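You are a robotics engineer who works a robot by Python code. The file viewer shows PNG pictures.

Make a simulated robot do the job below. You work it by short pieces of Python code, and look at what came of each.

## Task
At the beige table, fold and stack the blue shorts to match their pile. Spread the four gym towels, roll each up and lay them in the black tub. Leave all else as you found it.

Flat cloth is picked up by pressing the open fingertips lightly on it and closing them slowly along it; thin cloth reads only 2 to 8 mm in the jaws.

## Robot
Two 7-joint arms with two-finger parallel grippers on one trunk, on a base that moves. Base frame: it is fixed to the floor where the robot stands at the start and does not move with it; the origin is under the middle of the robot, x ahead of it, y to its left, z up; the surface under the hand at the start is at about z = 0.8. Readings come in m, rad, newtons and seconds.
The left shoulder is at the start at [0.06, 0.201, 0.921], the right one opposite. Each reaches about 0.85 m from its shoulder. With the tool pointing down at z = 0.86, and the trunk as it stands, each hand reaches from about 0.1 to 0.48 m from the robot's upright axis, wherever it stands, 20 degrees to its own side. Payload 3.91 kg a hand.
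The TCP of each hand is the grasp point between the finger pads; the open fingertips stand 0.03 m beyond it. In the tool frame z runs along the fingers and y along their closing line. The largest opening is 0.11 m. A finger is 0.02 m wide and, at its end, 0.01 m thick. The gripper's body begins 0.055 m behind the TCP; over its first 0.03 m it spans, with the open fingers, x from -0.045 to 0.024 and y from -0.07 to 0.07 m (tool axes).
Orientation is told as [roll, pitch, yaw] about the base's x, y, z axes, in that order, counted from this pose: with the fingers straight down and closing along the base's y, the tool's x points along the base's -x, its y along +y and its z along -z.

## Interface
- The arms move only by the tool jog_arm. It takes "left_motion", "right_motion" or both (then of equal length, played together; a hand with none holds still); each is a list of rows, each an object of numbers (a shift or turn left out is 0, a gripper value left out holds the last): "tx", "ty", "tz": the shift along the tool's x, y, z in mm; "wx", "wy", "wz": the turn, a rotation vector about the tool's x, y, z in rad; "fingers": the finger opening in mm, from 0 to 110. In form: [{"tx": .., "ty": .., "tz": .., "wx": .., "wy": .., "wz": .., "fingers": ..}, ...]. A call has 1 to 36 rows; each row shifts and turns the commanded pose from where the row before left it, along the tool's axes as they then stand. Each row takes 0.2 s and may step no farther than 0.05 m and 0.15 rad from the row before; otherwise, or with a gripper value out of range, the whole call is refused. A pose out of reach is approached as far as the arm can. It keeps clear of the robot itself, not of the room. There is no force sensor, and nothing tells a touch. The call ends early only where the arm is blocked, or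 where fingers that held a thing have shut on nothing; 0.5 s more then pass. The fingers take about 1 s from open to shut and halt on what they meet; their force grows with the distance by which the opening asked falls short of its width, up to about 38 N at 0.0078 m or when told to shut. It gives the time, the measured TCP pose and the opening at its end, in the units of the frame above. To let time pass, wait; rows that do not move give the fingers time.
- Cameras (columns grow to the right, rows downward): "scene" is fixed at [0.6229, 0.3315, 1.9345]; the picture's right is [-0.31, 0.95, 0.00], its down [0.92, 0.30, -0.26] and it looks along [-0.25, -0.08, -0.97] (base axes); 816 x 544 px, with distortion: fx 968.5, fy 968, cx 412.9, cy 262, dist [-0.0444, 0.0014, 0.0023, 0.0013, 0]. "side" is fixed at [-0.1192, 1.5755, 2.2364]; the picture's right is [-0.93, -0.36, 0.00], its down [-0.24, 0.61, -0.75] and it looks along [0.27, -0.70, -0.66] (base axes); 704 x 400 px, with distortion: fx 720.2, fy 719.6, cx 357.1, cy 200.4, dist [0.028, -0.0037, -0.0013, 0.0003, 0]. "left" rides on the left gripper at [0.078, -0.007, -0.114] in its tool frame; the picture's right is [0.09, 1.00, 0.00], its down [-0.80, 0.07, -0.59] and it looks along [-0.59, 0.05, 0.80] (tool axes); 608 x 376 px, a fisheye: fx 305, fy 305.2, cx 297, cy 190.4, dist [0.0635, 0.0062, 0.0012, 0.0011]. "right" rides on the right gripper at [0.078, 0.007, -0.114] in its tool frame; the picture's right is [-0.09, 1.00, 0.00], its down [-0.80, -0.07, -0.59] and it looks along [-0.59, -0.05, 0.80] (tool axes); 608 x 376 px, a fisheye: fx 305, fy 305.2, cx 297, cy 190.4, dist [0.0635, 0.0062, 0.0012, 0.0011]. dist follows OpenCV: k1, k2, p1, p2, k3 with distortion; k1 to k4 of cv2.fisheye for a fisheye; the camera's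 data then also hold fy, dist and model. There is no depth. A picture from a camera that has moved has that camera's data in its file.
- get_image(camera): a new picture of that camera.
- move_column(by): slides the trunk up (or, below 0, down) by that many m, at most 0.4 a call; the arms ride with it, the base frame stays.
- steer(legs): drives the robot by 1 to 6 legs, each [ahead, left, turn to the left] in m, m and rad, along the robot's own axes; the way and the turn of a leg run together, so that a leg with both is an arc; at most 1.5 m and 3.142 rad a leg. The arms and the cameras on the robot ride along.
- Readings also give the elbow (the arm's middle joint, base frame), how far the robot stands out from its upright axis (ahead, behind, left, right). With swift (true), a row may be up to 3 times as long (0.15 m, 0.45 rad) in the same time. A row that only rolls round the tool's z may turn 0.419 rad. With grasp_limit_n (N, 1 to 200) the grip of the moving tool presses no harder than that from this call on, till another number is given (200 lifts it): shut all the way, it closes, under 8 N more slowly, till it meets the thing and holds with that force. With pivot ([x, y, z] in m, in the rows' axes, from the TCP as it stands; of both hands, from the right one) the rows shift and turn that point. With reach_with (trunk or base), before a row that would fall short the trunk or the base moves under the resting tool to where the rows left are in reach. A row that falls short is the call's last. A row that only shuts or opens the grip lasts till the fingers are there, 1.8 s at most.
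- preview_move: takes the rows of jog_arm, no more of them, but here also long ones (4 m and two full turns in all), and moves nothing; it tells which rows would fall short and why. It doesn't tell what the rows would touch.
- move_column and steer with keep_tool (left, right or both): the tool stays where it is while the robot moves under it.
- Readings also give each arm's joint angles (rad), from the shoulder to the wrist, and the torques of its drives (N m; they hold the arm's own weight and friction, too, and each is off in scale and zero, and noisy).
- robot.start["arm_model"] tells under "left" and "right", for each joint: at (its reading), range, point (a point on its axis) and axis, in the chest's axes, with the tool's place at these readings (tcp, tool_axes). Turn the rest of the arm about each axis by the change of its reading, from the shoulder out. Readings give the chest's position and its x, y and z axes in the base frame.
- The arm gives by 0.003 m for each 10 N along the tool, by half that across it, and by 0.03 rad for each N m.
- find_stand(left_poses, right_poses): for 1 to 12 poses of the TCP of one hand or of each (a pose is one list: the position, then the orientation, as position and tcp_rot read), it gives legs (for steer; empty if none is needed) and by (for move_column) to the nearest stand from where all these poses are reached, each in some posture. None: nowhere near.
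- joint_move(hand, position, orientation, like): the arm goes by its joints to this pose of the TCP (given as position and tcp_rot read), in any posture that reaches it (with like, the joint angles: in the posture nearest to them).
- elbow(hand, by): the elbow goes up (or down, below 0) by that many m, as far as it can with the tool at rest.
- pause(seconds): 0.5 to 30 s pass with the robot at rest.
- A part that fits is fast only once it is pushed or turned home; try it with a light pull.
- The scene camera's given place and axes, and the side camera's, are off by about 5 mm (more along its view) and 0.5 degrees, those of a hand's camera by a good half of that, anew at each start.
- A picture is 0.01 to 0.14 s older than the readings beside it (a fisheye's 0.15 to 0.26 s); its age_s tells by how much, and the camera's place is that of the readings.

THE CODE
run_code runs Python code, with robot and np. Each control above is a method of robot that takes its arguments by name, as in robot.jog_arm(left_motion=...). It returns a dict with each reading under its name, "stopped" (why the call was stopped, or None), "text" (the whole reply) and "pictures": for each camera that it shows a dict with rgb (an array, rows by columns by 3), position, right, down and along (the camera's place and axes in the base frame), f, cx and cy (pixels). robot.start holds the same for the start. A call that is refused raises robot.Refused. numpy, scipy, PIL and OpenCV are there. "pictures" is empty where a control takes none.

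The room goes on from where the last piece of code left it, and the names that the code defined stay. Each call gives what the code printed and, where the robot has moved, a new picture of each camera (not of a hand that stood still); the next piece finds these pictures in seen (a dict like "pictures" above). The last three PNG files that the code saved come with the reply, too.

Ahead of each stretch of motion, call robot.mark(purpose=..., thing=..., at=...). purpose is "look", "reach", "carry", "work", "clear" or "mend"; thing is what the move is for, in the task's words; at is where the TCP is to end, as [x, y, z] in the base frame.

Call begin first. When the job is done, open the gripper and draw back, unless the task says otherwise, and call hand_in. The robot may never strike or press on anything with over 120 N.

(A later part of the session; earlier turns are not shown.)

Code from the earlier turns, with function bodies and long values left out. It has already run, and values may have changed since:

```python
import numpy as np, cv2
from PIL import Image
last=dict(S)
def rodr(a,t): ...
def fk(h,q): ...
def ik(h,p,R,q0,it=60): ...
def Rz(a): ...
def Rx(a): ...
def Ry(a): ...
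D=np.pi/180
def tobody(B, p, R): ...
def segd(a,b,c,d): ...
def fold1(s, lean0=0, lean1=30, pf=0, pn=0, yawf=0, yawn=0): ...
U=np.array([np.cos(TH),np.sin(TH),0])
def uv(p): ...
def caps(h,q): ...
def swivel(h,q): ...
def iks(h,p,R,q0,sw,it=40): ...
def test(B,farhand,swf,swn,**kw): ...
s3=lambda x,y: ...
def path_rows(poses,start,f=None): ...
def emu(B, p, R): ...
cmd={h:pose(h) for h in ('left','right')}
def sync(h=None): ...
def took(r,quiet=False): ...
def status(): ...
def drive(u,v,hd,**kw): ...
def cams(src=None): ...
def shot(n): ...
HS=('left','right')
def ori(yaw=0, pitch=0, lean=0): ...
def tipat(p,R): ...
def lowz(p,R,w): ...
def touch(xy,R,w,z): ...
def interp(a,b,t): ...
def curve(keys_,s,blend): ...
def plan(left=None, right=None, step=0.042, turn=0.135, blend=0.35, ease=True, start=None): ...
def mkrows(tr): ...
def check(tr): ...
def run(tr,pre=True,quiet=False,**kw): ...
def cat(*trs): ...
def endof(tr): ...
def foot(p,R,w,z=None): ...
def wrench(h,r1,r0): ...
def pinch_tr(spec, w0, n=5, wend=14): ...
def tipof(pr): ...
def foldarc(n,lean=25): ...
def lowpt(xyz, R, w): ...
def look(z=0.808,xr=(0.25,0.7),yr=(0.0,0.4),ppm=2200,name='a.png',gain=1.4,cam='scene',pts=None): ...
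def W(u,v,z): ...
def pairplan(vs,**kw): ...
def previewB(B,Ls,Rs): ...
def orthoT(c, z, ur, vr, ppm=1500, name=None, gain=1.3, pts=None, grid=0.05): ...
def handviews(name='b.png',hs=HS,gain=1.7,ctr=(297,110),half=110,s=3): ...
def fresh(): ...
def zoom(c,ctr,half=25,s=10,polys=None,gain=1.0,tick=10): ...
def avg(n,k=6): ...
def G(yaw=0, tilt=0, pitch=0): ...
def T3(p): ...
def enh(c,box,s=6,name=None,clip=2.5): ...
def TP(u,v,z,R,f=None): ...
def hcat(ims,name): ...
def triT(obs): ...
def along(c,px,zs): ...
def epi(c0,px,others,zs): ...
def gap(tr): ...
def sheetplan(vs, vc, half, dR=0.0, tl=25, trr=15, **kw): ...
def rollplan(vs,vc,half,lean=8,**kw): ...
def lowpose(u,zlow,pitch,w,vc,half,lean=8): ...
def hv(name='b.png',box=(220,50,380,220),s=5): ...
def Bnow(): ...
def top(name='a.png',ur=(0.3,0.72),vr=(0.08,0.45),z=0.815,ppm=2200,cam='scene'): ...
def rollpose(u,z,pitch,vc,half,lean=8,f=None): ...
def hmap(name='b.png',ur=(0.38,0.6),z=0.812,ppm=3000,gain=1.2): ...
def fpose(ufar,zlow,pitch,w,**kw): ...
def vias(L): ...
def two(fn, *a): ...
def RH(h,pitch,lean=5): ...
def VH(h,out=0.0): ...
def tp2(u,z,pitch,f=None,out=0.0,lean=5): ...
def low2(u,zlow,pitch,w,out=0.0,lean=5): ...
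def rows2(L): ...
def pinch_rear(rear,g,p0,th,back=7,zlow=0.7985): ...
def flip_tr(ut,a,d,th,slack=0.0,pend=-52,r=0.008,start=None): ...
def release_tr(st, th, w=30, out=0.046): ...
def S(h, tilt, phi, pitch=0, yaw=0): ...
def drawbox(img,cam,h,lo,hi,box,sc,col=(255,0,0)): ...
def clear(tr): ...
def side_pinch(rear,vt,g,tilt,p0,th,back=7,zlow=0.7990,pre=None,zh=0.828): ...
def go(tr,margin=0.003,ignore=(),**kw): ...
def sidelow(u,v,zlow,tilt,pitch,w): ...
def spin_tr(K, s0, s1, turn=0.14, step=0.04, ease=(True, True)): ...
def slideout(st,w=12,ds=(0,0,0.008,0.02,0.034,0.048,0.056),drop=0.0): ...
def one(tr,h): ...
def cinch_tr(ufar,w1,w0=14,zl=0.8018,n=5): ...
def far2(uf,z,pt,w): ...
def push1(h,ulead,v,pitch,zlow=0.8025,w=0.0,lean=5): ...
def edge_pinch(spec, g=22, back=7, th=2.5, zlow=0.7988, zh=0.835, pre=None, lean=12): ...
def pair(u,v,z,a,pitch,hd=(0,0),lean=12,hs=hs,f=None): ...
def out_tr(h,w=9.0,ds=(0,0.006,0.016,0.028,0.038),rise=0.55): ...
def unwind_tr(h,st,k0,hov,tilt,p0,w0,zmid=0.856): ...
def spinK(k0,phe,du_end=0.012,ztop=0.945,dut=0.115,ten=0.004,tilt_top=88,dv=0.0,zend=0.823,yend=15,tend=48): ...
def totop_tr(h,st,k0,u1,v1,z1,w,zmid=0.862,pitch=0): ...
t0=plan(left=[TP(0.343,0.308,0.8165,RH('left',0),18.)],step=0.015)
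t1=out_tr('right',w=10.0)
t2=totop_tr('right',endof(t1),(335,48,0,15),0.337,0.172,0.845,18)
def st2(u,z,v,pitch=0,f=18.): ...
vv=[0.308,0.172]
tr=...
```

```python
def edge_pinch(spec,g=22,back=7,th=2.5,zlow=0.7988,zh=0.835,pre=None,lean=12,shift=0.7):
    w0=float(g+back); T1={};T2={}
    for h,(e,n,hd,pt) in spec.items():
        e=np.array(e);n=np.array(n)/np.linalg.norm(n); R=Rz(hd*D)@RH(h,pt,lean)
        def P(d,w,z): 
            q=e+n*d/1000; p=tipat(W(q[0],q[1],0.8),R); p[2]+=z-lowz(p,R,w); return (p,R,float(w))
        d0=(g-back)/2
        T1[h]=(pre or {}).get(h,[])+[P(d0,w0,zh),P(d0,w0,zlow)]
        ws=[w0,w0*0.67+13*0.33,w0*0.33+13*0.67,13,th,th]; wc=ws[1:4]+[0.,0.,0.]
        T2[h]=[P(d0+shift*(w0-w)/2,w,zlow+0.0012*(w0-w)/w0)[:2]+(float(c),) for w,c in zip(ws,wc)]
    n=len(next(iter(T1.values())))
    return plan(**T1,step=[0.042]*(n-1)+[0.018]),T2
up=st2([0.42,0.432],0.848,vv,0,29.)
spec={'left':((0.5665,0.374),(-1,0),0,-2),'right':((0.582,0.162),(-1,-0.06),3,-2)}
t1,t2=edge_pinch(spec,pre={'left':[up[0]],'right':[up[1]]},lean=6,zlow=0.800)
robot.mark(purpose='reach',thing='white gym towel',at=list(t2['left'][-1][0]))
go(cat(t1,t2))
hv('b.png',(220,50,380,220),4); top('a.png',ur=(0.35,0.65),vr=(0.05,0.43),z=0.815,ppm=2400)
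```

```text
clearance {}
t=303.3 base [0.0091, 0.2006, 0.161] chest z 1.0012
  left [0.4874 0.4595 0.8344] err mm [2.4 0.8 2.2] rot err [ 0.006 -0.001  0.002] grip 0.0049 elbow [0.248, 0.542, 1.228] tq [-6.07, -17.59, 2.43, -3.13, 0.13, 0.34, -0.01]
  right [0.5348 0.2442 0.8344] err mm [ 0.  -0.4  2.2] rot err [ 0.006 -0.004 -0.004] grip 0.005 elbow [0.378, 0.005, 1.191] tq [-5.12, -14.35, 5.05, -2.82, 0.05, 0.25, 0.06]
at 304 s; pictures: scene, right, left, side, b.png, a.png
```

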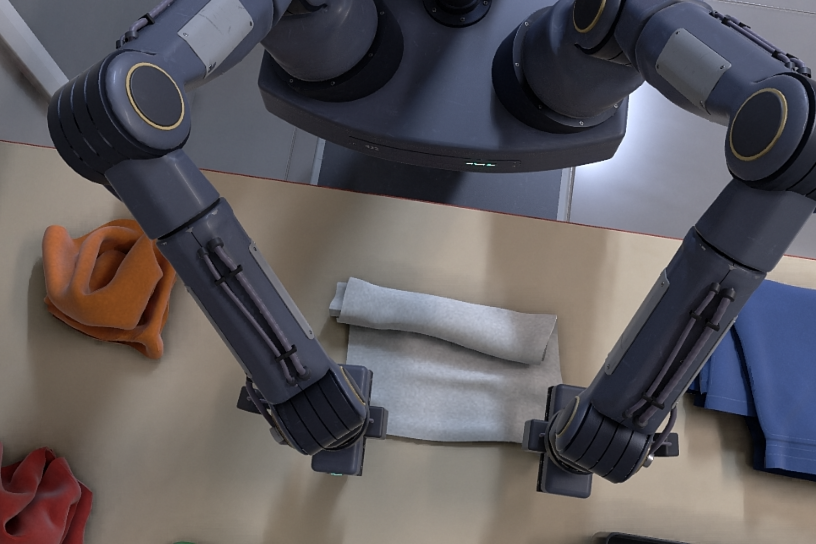

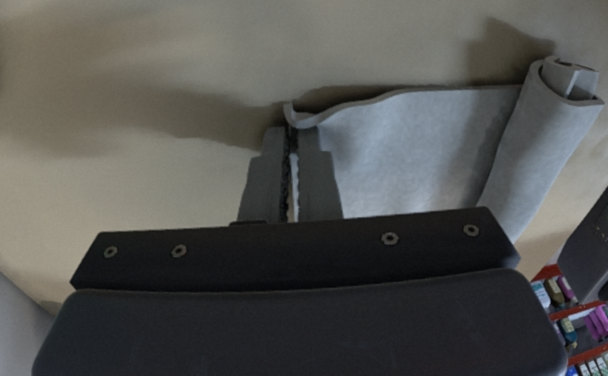

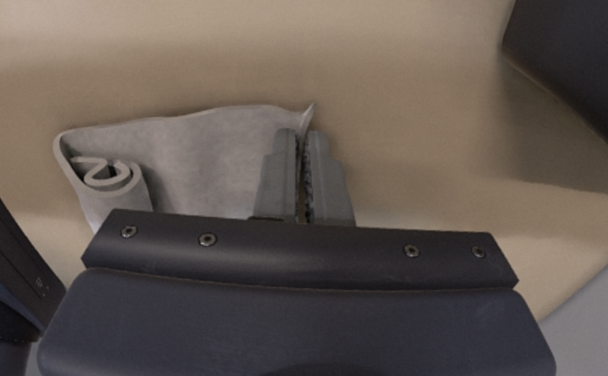

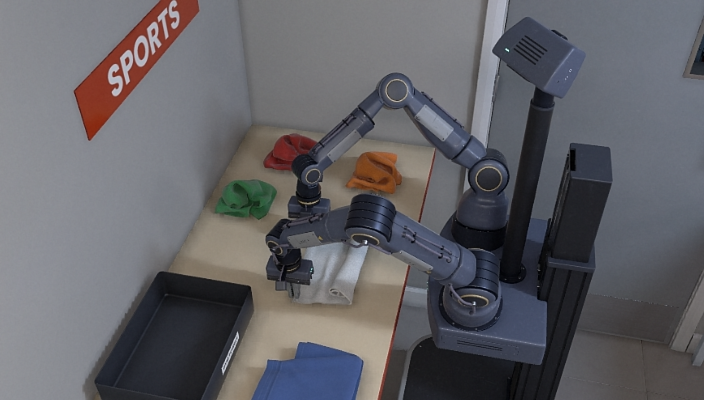

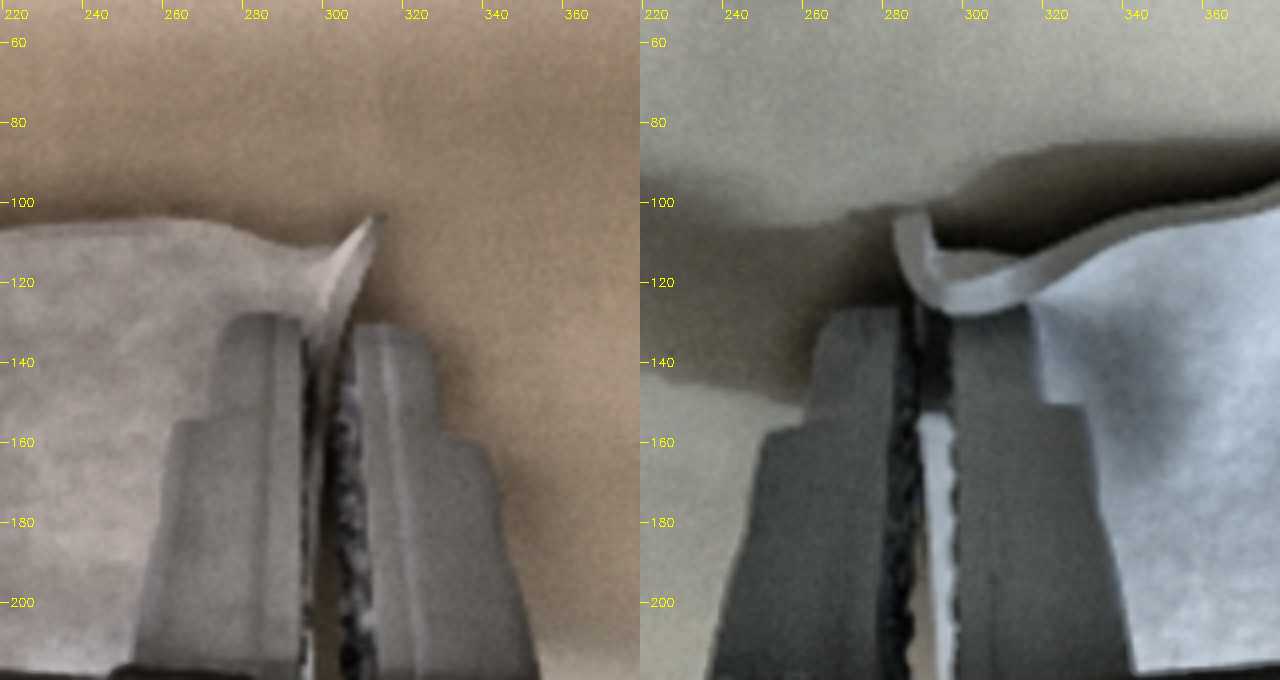

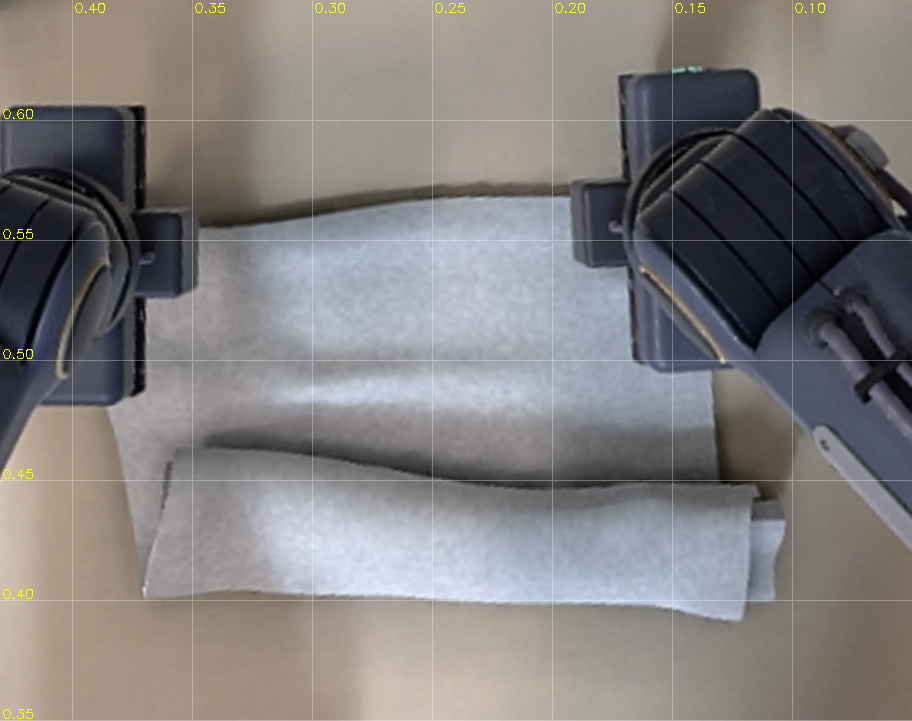

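```python
def over_tr(uc,ell,ure,vs,ve,r=0.015,f=0.95):
    # uc: centre of the roll's front round; ell: free length; ure: centre of its rear round
    V_=[]
    for th in (20,50,85,120,155,180,205):
        P=[]
        for i,h in enumerate(HS):
            t=min(th,180)*D; L=(ell[i]-r*t)*f
            T=np.array([uc[i]+r*np.sin(t),0.802+r-r*np.cos(t)]); q=T+L*np.array([np.cos(t),np.sin(t)])
            if th>=180: q[1]+=0.006
            if th>180:
                L2=max(L-(uc[i]-ure[i]),0); a=min(28*D,L2/r*0.4); L2-=r*a
                q=np.array([ure[i]-r*np.sin(a)-L2*np.cos(a),0.806+r+r*np.cos(a)-L2*np.sin(a)])
            k=th/205; P.append(TP(q[0],vs[i]+(ve[i]-vs[i])*k,q[1],RH(h,-2+16*k,6)))
        V_.append(P)
    return plan(**vias(V_),step=0.028)
tr=over_tr([0.449,0.433],[0.099,0.129],[0.417,0.412],[0.376,0.161],[0.368,0.153])
e=endof(tr); print([T3(tipof(e[h])) for h in HS],gap(tr).round(3))
rel={h:[(e[h][0],e[h][1],26.),(e[h][0]-U*0.003,e[h][1],26.)] for h in HS}
upp=plan(**{h:[(e[h][0]-U*0.012+[0,0,0.012],e[h][1],26.),(e[h][0]-U*0.016+[0,0,0.04],e[h][1],26.)] for h in HS},start=endof(rel),step=0.025)
robot.mark(purpose='work',thing='white gym towel',at=list(tr['left'][-1][0]))
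go(tr,quiet=True)
hv('c.png',(180,20,440,240),3)
robot.mark(purpose='clear',thing='white gym towel',at=list(upp['left'][-1][0]))
go(cat(rel,upp))
hv('b.png',(180,20,440,240),3); top('a.png',ur=(0.30,0.55),vr=(0.05,0.43),z=0.82,ppm=2800)
```

```text
[array([0.401 , 0.368 , 0.8298]), array([0.3613, 0.153 , 0.811 ])] [0.214 0.215 0.216 0.216 0.216 0.217 0.217 0.218 0.219 0.219 0.219 0.219
 0.219]
clearance {}
clearance {}
t=308.7 base [0.0091, 0.2006, 0.161] chest z 1.0012
  left [0.3161 0.4264 0.899 ] err mm [1.  0.7 0.2] rot err [ 0.     0.002 -0.006] grip 0.0265 elbow [0.06, 0.527, 1.317] tq [-2.54, -7.08, 1.66, -4.45, 0.02, -0.24, -0.08]
  right [0.3102 0.2007 0.8805] err mm [-0.3 -0.2  0.5] rot err [ 0.003  0.002 -0.001] grip 0.0255 elbow [0.224, -0.032, 1.312] tq [-2.15, -6.6, 3.58, -3.22, -0.11, -0.04, 0.02]
at 309 s; pictures: scene, right, left, side, c.png, b.png, a.png
```

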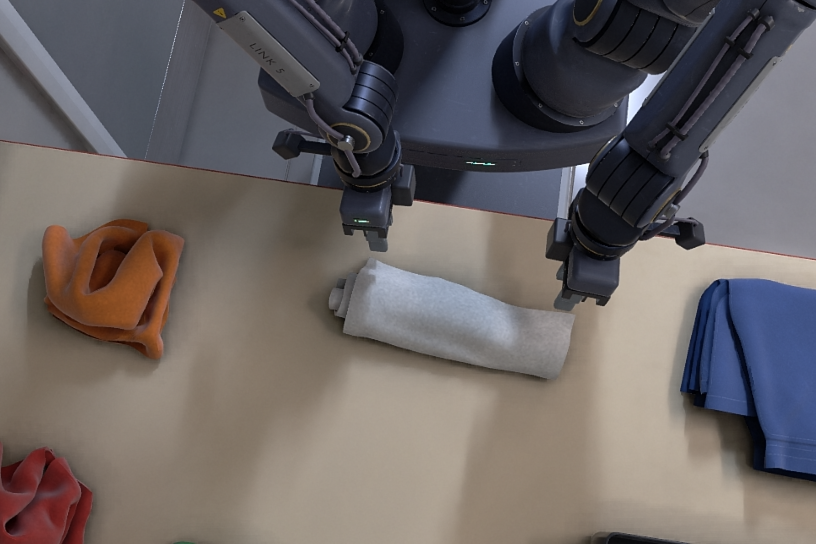

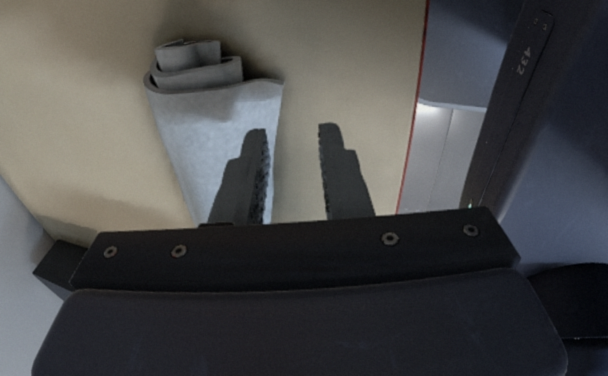

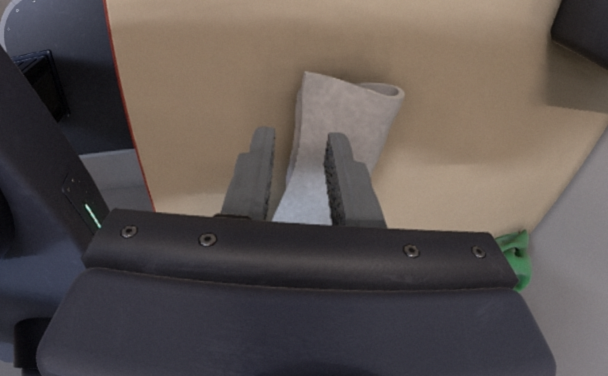

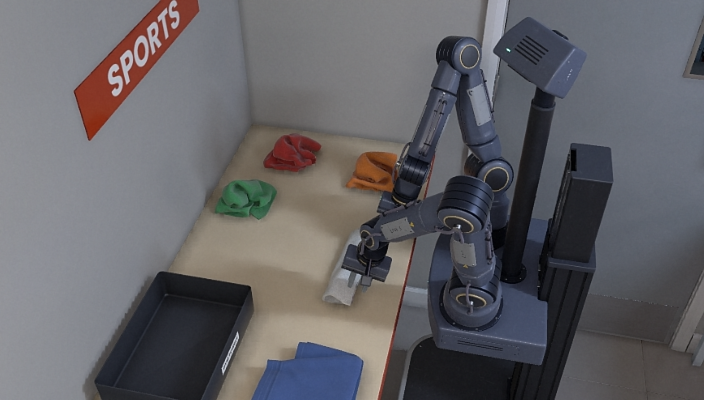

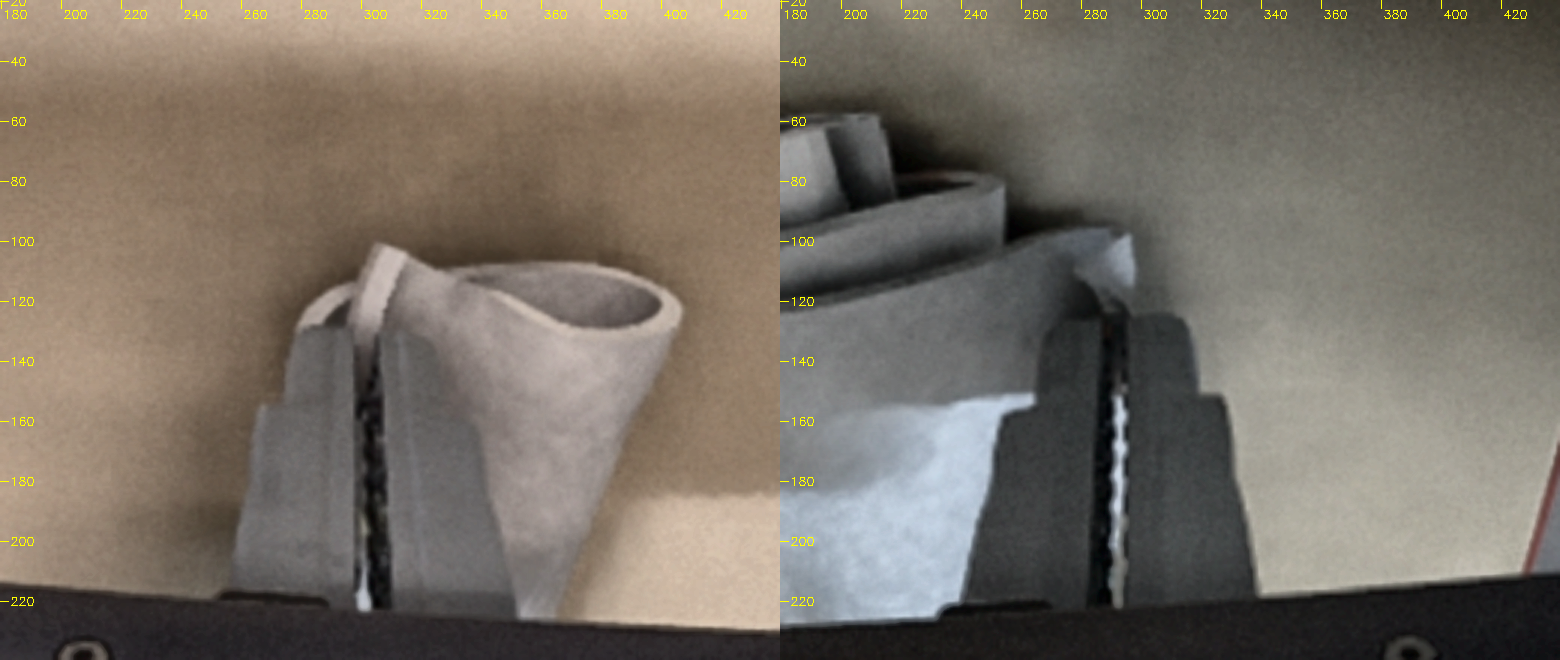

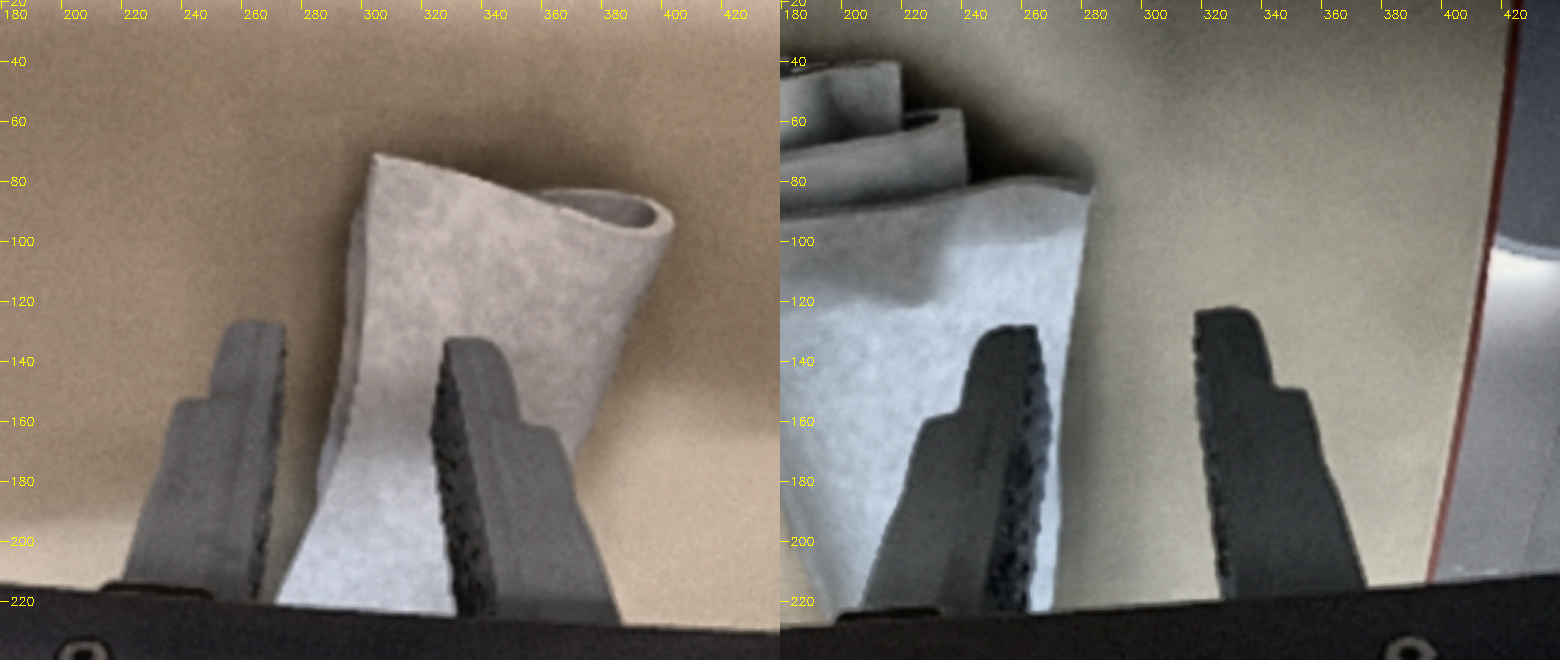

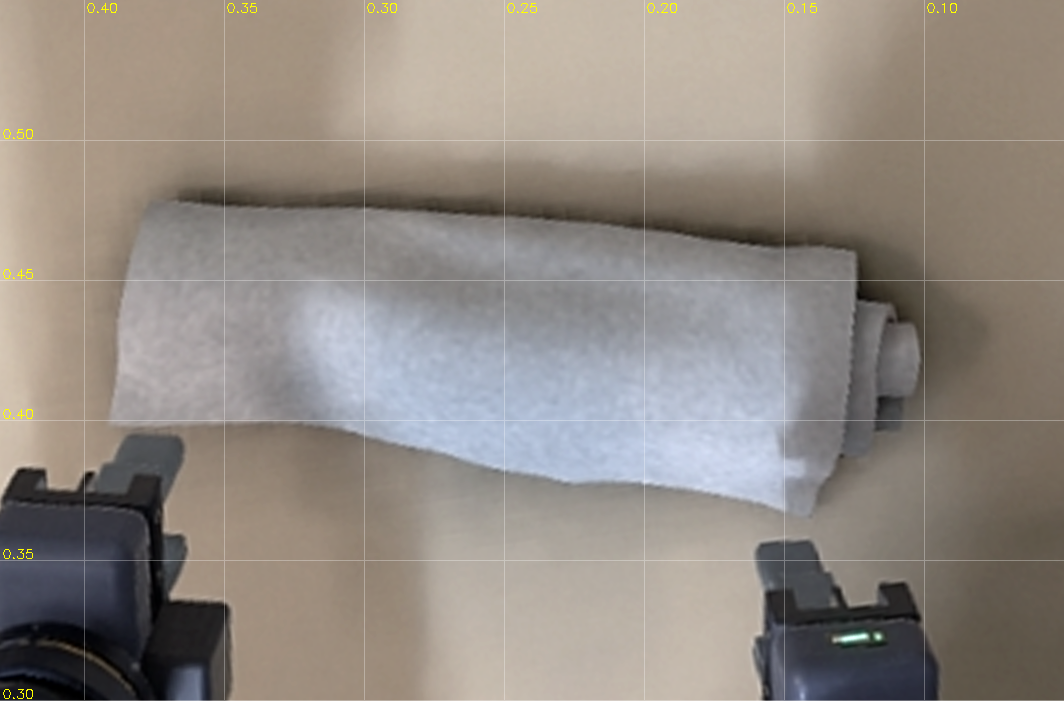

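```python
C={n:avg(n,4) for n in ('scene','left','right','side')}
ims=[orthoT(C[n],0.82,(0.35,0.49),(0.09,0.41),3800,gain=1.25,grid=0.02) for n in ('scene','left','right')]
Image.fromarray(np.vstack([np.array(i) for i in ims])).save('a.png')
for n in C: print(n,T3(C[n]['position']))
enh(C['side'],(310,215,400,320),10,'b.png',clip=2)
```

```text
scene [0.6663 0.2324 1.9325]
left [0.3464 0.4591 1.    ]
right [0.3041 0.065  0.9796]
side [0.1317 1.5802 2.2426]
at 309 s; pictures: a.png, b.png
```

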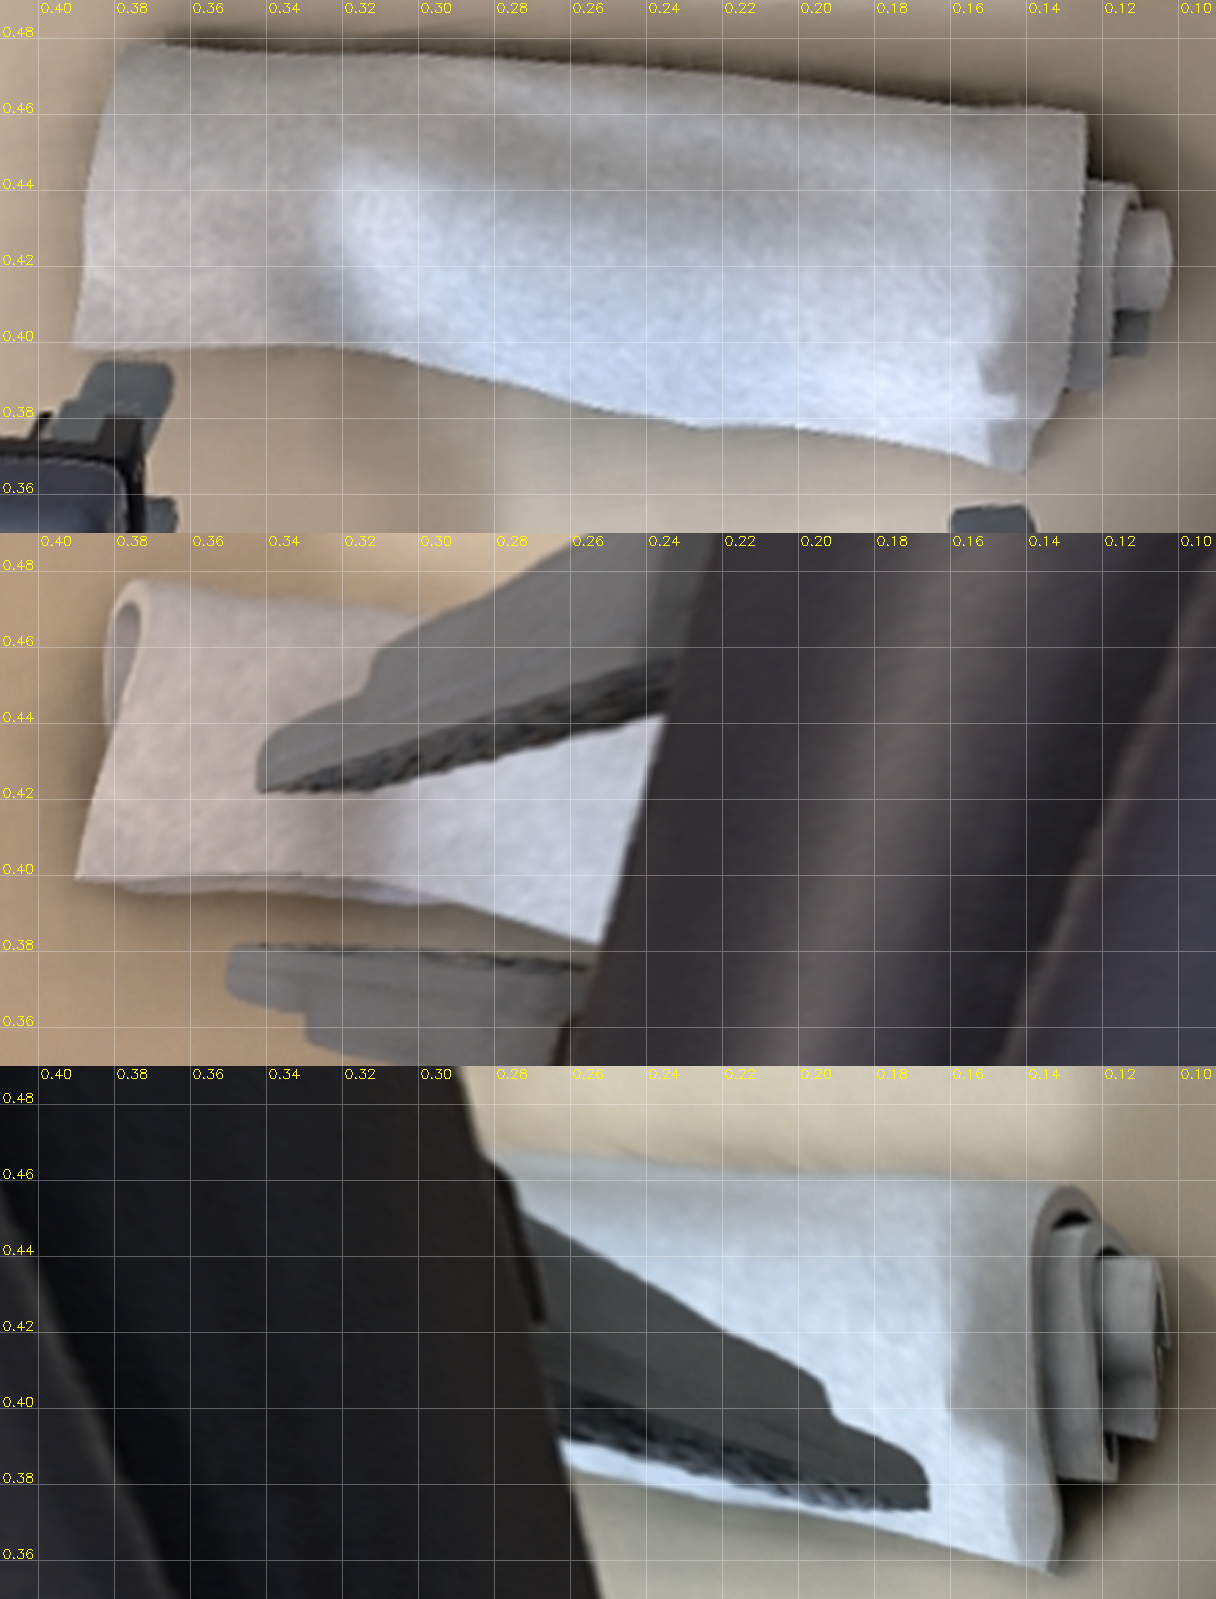

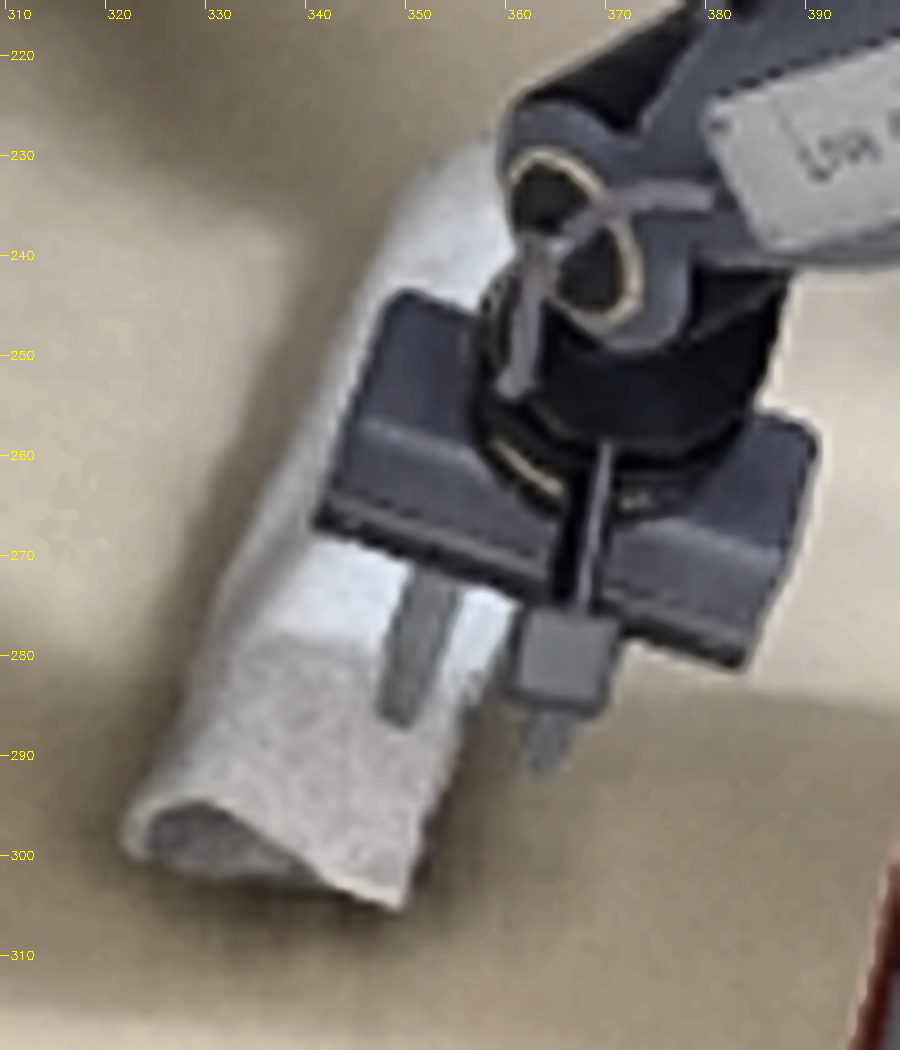

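```python
pt=41; Rl=RH('left',pt,12); nrm=np.array([np.cos(pt*D),np.sin(pt*D)])
def LP(un,zn,w,wc=None):  # near fingertip's pad edge at (un,zn)
    q=np.array([un,zn])+nrm*w/2000; return TP(q[0],0.268,q[1],Rl,float(w if wc is None else wc))
Lv=[LP(0.358,0.835,30),LP(0.366,0.8095,30),LP(0.3945,0.8085,30)]
spec={'right':((0.3655,0.158),(1,0.12),7,3)}
t1r,t2r=edge_pinch(spec,g=16,back=8,lean=6,zlow=0.7995,zh=0.825,shift=0.5)
Rv=[(cmd['right'][0]+[0,0,-0.008],cmd['right'][1],24.),(t1r['right'][-1][0]+[0,0,0.022],t1r['right'][-1][1],24.),t1r['right'][-1]]
t1=plan(left=Lv,right=Rv,step=[0.04,0.02,0.014],blend=0.3)
t2={'left':[LP(0.3945,0.8085,w,c) for w,c in zip((30,24,18,12,6,3),(24,18,12,0,0,0))],'right':t2r['right']}
tr=cat(t1,t2); print(check(tr)[:300],min(lowz(p,R,w) for p,R,w in t1['left']))
robot.mark(purpose='mend',thing='white gym towel',at=list(t2['left'][-1][0]))
go(t1,quiet=True); hv('c.png',(200,30,420,230),3)
go(t2); hv('b.png',(200,30,420,230),3); top('a.png',ur=(0.30,0.55),vr=(0.05,0.43),z=0.82,ppm=2800)
```

```text
left hand would fall short: row 5 (row 5: joint 4 at its end (1 is at the shoulder); short by 0.018 m and 0.07 rad; another posture of the arm reaches the last pose; with reach_with the robot looks for a place from which the rows are in reach) 0.8023384573480616
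clearance {}
NOT RUN: left hand would fall short: row 5 (row 5: joint 4 at its end (1 is at the shoulder); short by 0.018 m and 0.07 rad; another posture of the arm reaches the last pose; with reach_with the robot looks for a place from which the rows are in reach)
Traceback (most recent call last):
  File "code124", line 13, in <module>
    go(t1,quiet=True); hv('c.png',(200,30,420,230),3)
    ~~^^^^^^^^^^^^^^^
  File "code82", line 11, in go
    return run(tr,**kw)
  File "code13", line 58, in run
    if 'every row is in reach' not in t: print('NOT RUN:',t); raise RuntimeError('preview')
                                                              ^^^^^^^^^^^^^^^^^^^^^^^^^^^^^
RuntimeError: preview
at 309 s; pictures: scene, side
```

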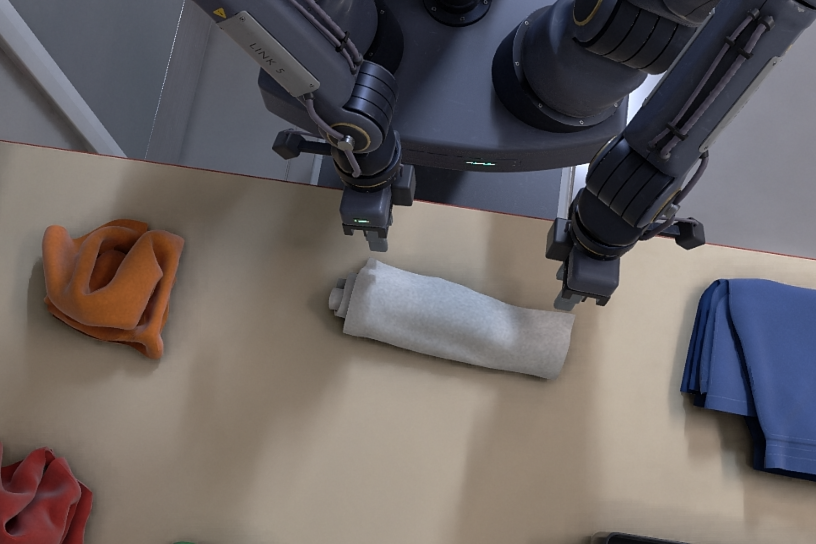

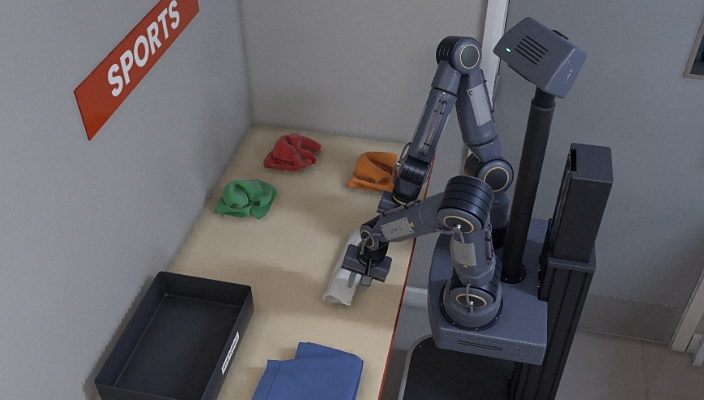

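```python
robot.mark(purpose='reach',thing='white gym towel',at=list(cmd['left'][0]))
drive(0.045,0.335,9.2,keep_tool='both')
for h in HS: print(last[h+'_joint angles'])
Rv=[(cmd['right'][0]+[0,0,-0.008],cmd['right'][1],24.)]+Rv[1:]
t1=plan(left=Lv,right=Rv,step=[0.04,0.02,0.014],blend=0.3)
print(check(cat(t1,t2))[:300])
```

```text
t=312.1 base [-0.0118, 0.3369, 0.163] chest z 1.0012
  left [0.3165 0.4259 0.8987] err mm [0. 0. 0.] rot err [0. 0. 0.] grip 0.0265 elbow [0.126, 0.616, 1.314] tq [-3.93, -10.13, 2.03, -4.83, -0.12, -0.11, 0.0]
  right [0.3101 0.2012 0.8809] err mm [0. 0. 0.] rot err [0. 0. 0.] grip 0.0255 elbow [0.116, 0.036, 1.318] tq [-1.86, -3.51, 2.97, -3.18, -0.17, -0.26, 0.09]
base uv [0.041  0.3346]
[-0.466, 0.398, 0.201, 2.239, -0.782, 0.607, -0.309]
[0.082, 0.049, 0.199, 2.522, -0.675, 0.436, -0.909]
every row is in reach
at 312 s; pictures: scene, side
```

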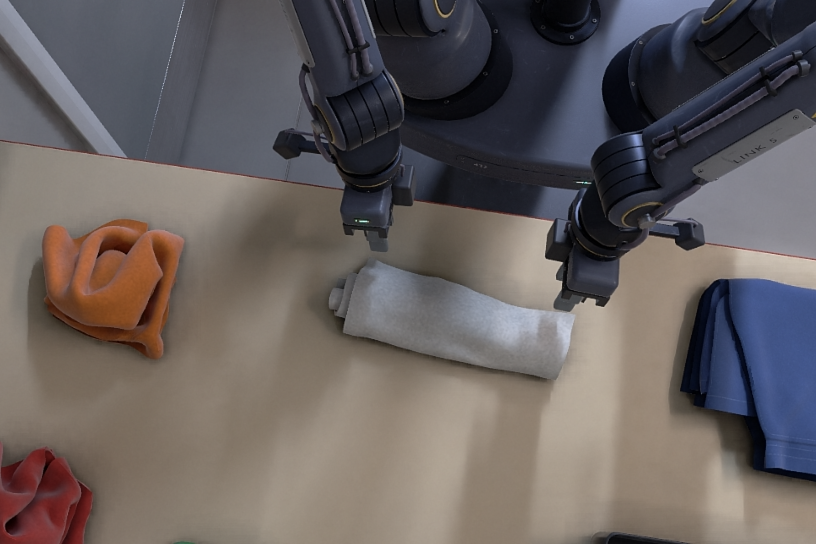

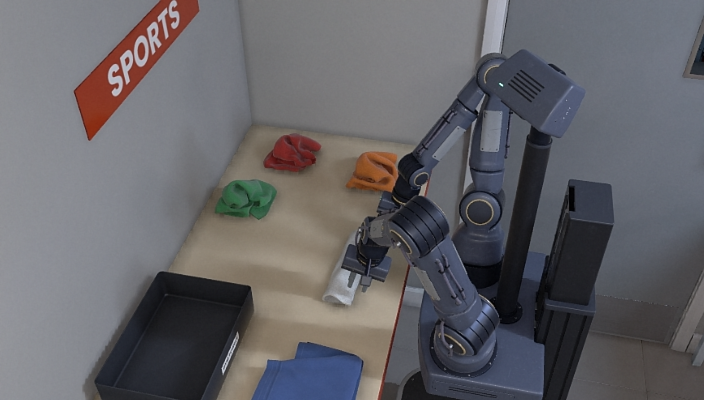

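```python
robot.mark(purpose='mend',thing='white gym towel',at=list(t2['left'][-1][0]))
go(t1,quiet=True); hv('c.png',(200,30,420,230),3)
go(t2); hv('b.png',(200,30,420,230),3); top('a.png',ur=(0.30,0.55),vr=(0.05,0.43),z=0.82,ppm=2800)
for h in HS: print(last[h+'_joint angles'])
```

```text
clearance {}
clearance {('left', 'table'): (0.027, 5)}
t=317.4 base [-0.0118, 0.3368, 0.163] chest z 1.0012
  left [0.3286 0.3308 0.832 ] err mm [-0.2  1.1  0.4] rot err [-0.001  0.002 -0.001] grip 0.0039 elbow [0.182, 0.449, 1.281] tq [-3.79, -13.88, 0.89, -1.73, -0.17, 0.54, 0.05]
  right [0.3439 0.2116 0.8333] err mm [-0.8 -0.7  1.5] rot err [0.003 0.002 0.004] grip 0.0036 elbow [0.223, 0.047, 1.291] tq [-3.04, -6.04, 2.52, -2.63, -0.18, -0.38, 0.07]
[-0.963, 0.859, -0.01, 2.321, -2.14, 0.712, 1.333]
[0.126, 0.38, 0.19, 2.313, -0.656, 0.522, -1.072]
at 318 s; pictures: scene, right, left, side, c.png, b.png, a.png
```

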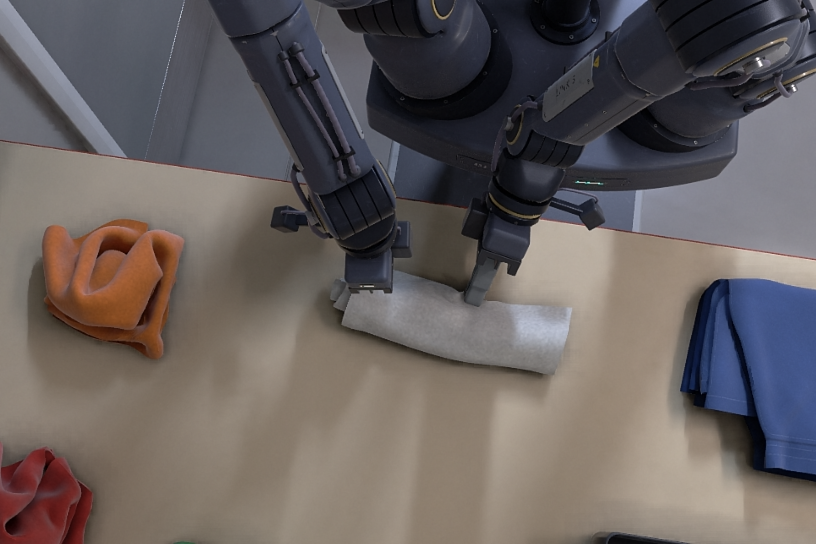

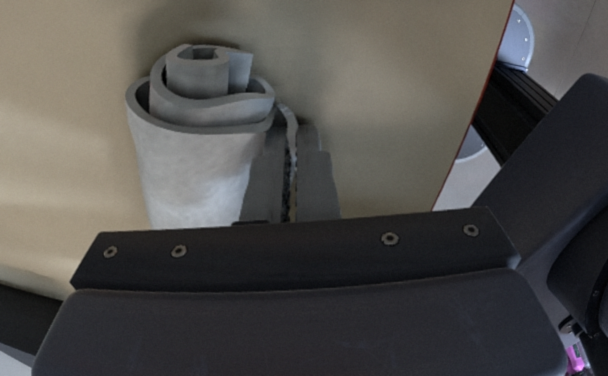

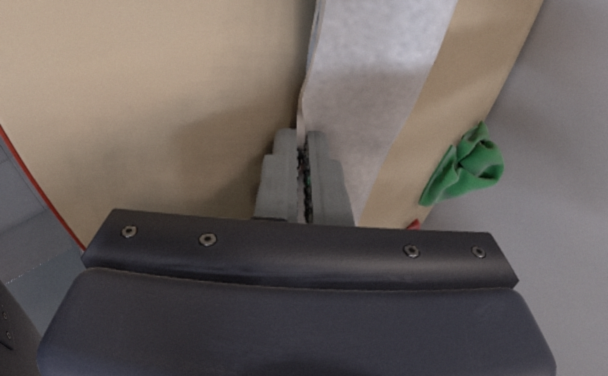

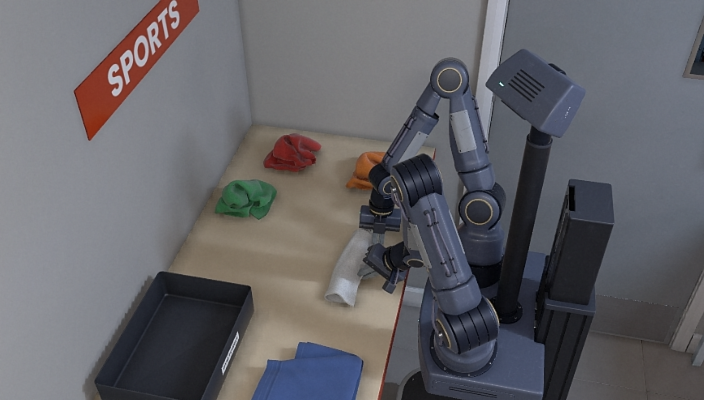

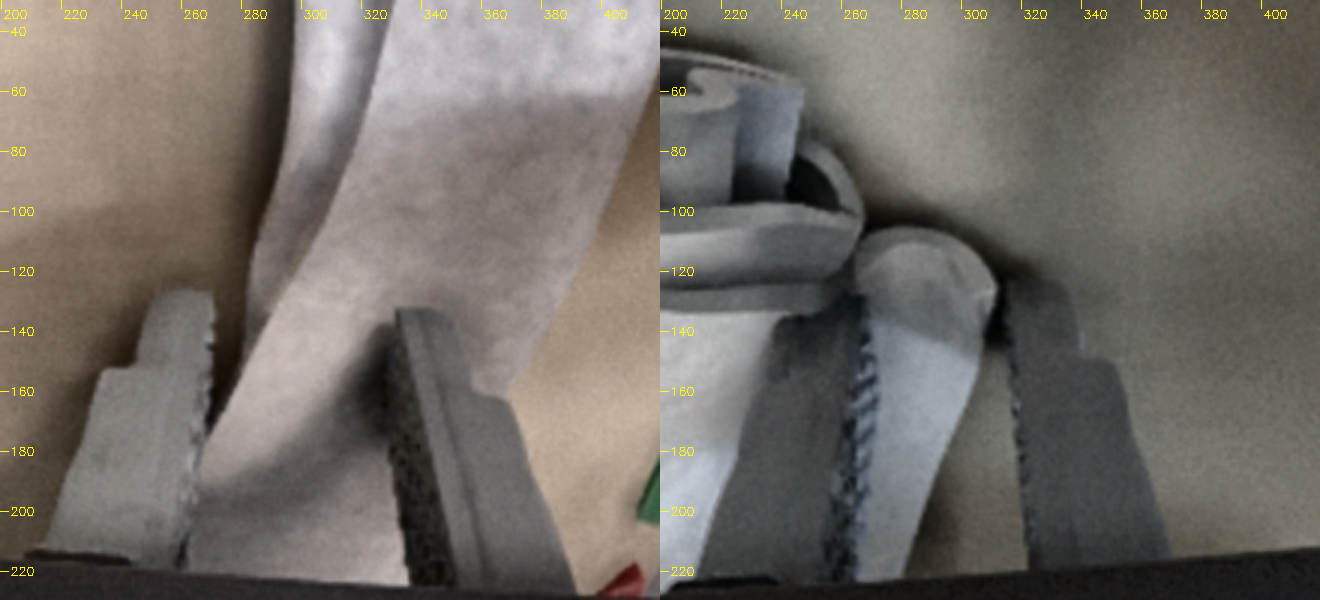

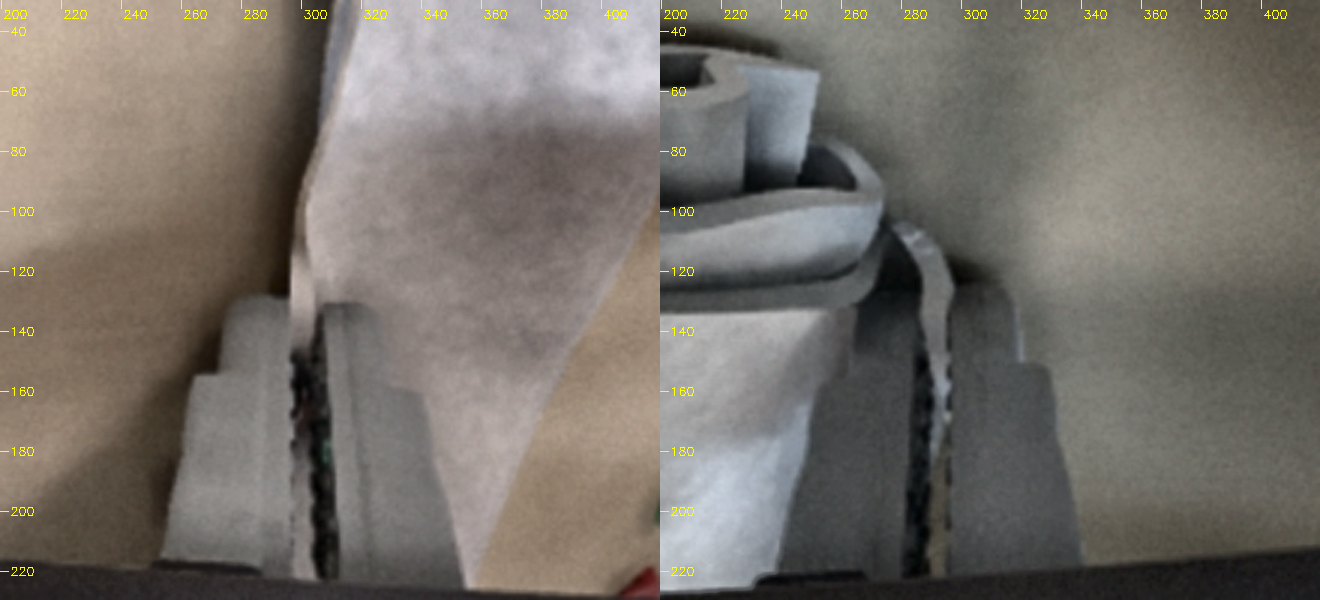

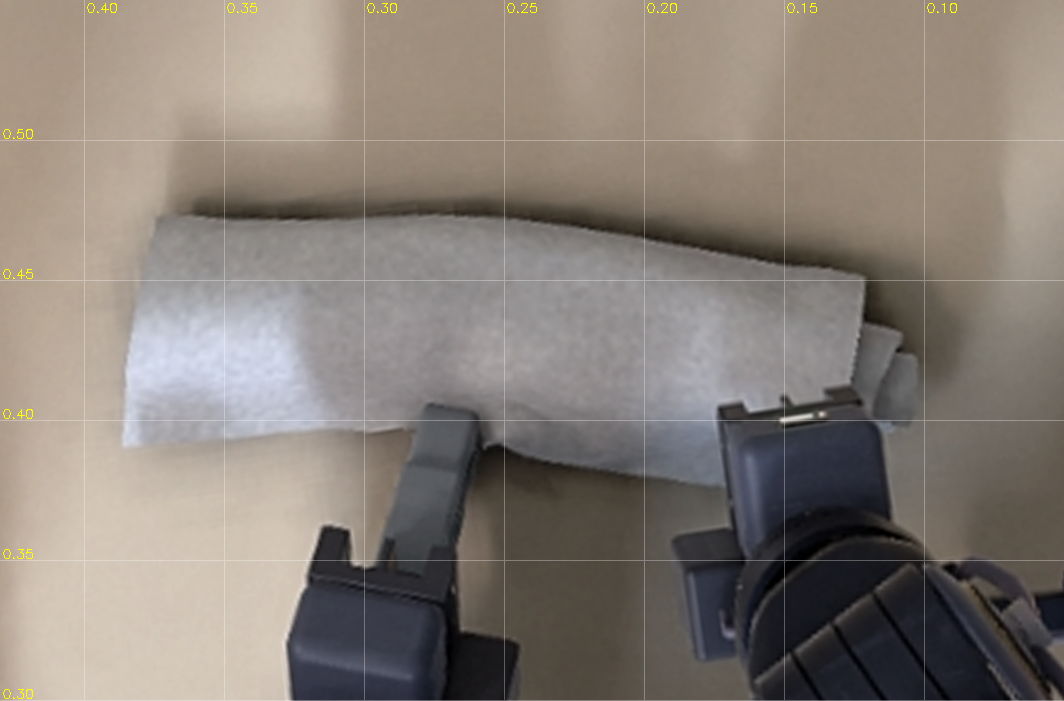

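```python
Rr=cmd['right'][1]
Lv=[TP(0.392,0.269,0.838,RH('left',38,12)),TP(0.368,0.270,0.873,RH('left',30,12)),TP(0.356,0.270,0.842,RH('left',26,12)),TP(0.364,0.269,0.810,RH('left',26,12))]
Rv=[TP(0.371,0.158,0.838,Rr),TP(0.342,0.157,0.878,Rr),TP(0.328,0.157,0.842,Rr),TP(0.336,0.157,0.807,Rr)]
tr=plan(left=Lv,right=Rv,step=0.02,blend=0.3)
robot.mark(purpose='mend',thing='white gym towel',at=list(tr['left'][-1][0]))
go(tr); hv('b.png',(140,0,460,230),2); top('a.png',ur=(0.30,0.55),vr=(0.05,0.43),z=0.82,ppm=2800)
for h in HS: print(last[h+'_joint angles'])
```

```text
clearance {}
t=319.9 base [-0.0118, 0.3369, 0.163] chest z 1.0015
  left [0.303  0.3275 0.8369] err mm [-0.8  0.7  0.5] rot err [-0.001 -0.003 -0.004] grip 0.0038 elbow [0.154, 0.472, 1.302] tq [-3.53, -12.59, 0.94, -3.23, -0.21, 0.42, 0.06]
  right [0.3062 0.2045 0.837 ] err mm [-0.5  0.3  0.2] rot err [ 0.004 -0.     0.003] grip 0.0034 elbow [0.197, 0.042, 1.301] tq [-2.75, -6.8, 3.06, -2.21, 0.02, 0.07, 0.05]
[-1.002, 0.74, -0.086, 2.293, -1.763, 0.374, 0.984]
[0.136, 0.297, 0.204, 2.438, -0.682, 0.482, -1.028]
at 320 s; pictures: scene, right, left, side, b.png, a.png
```

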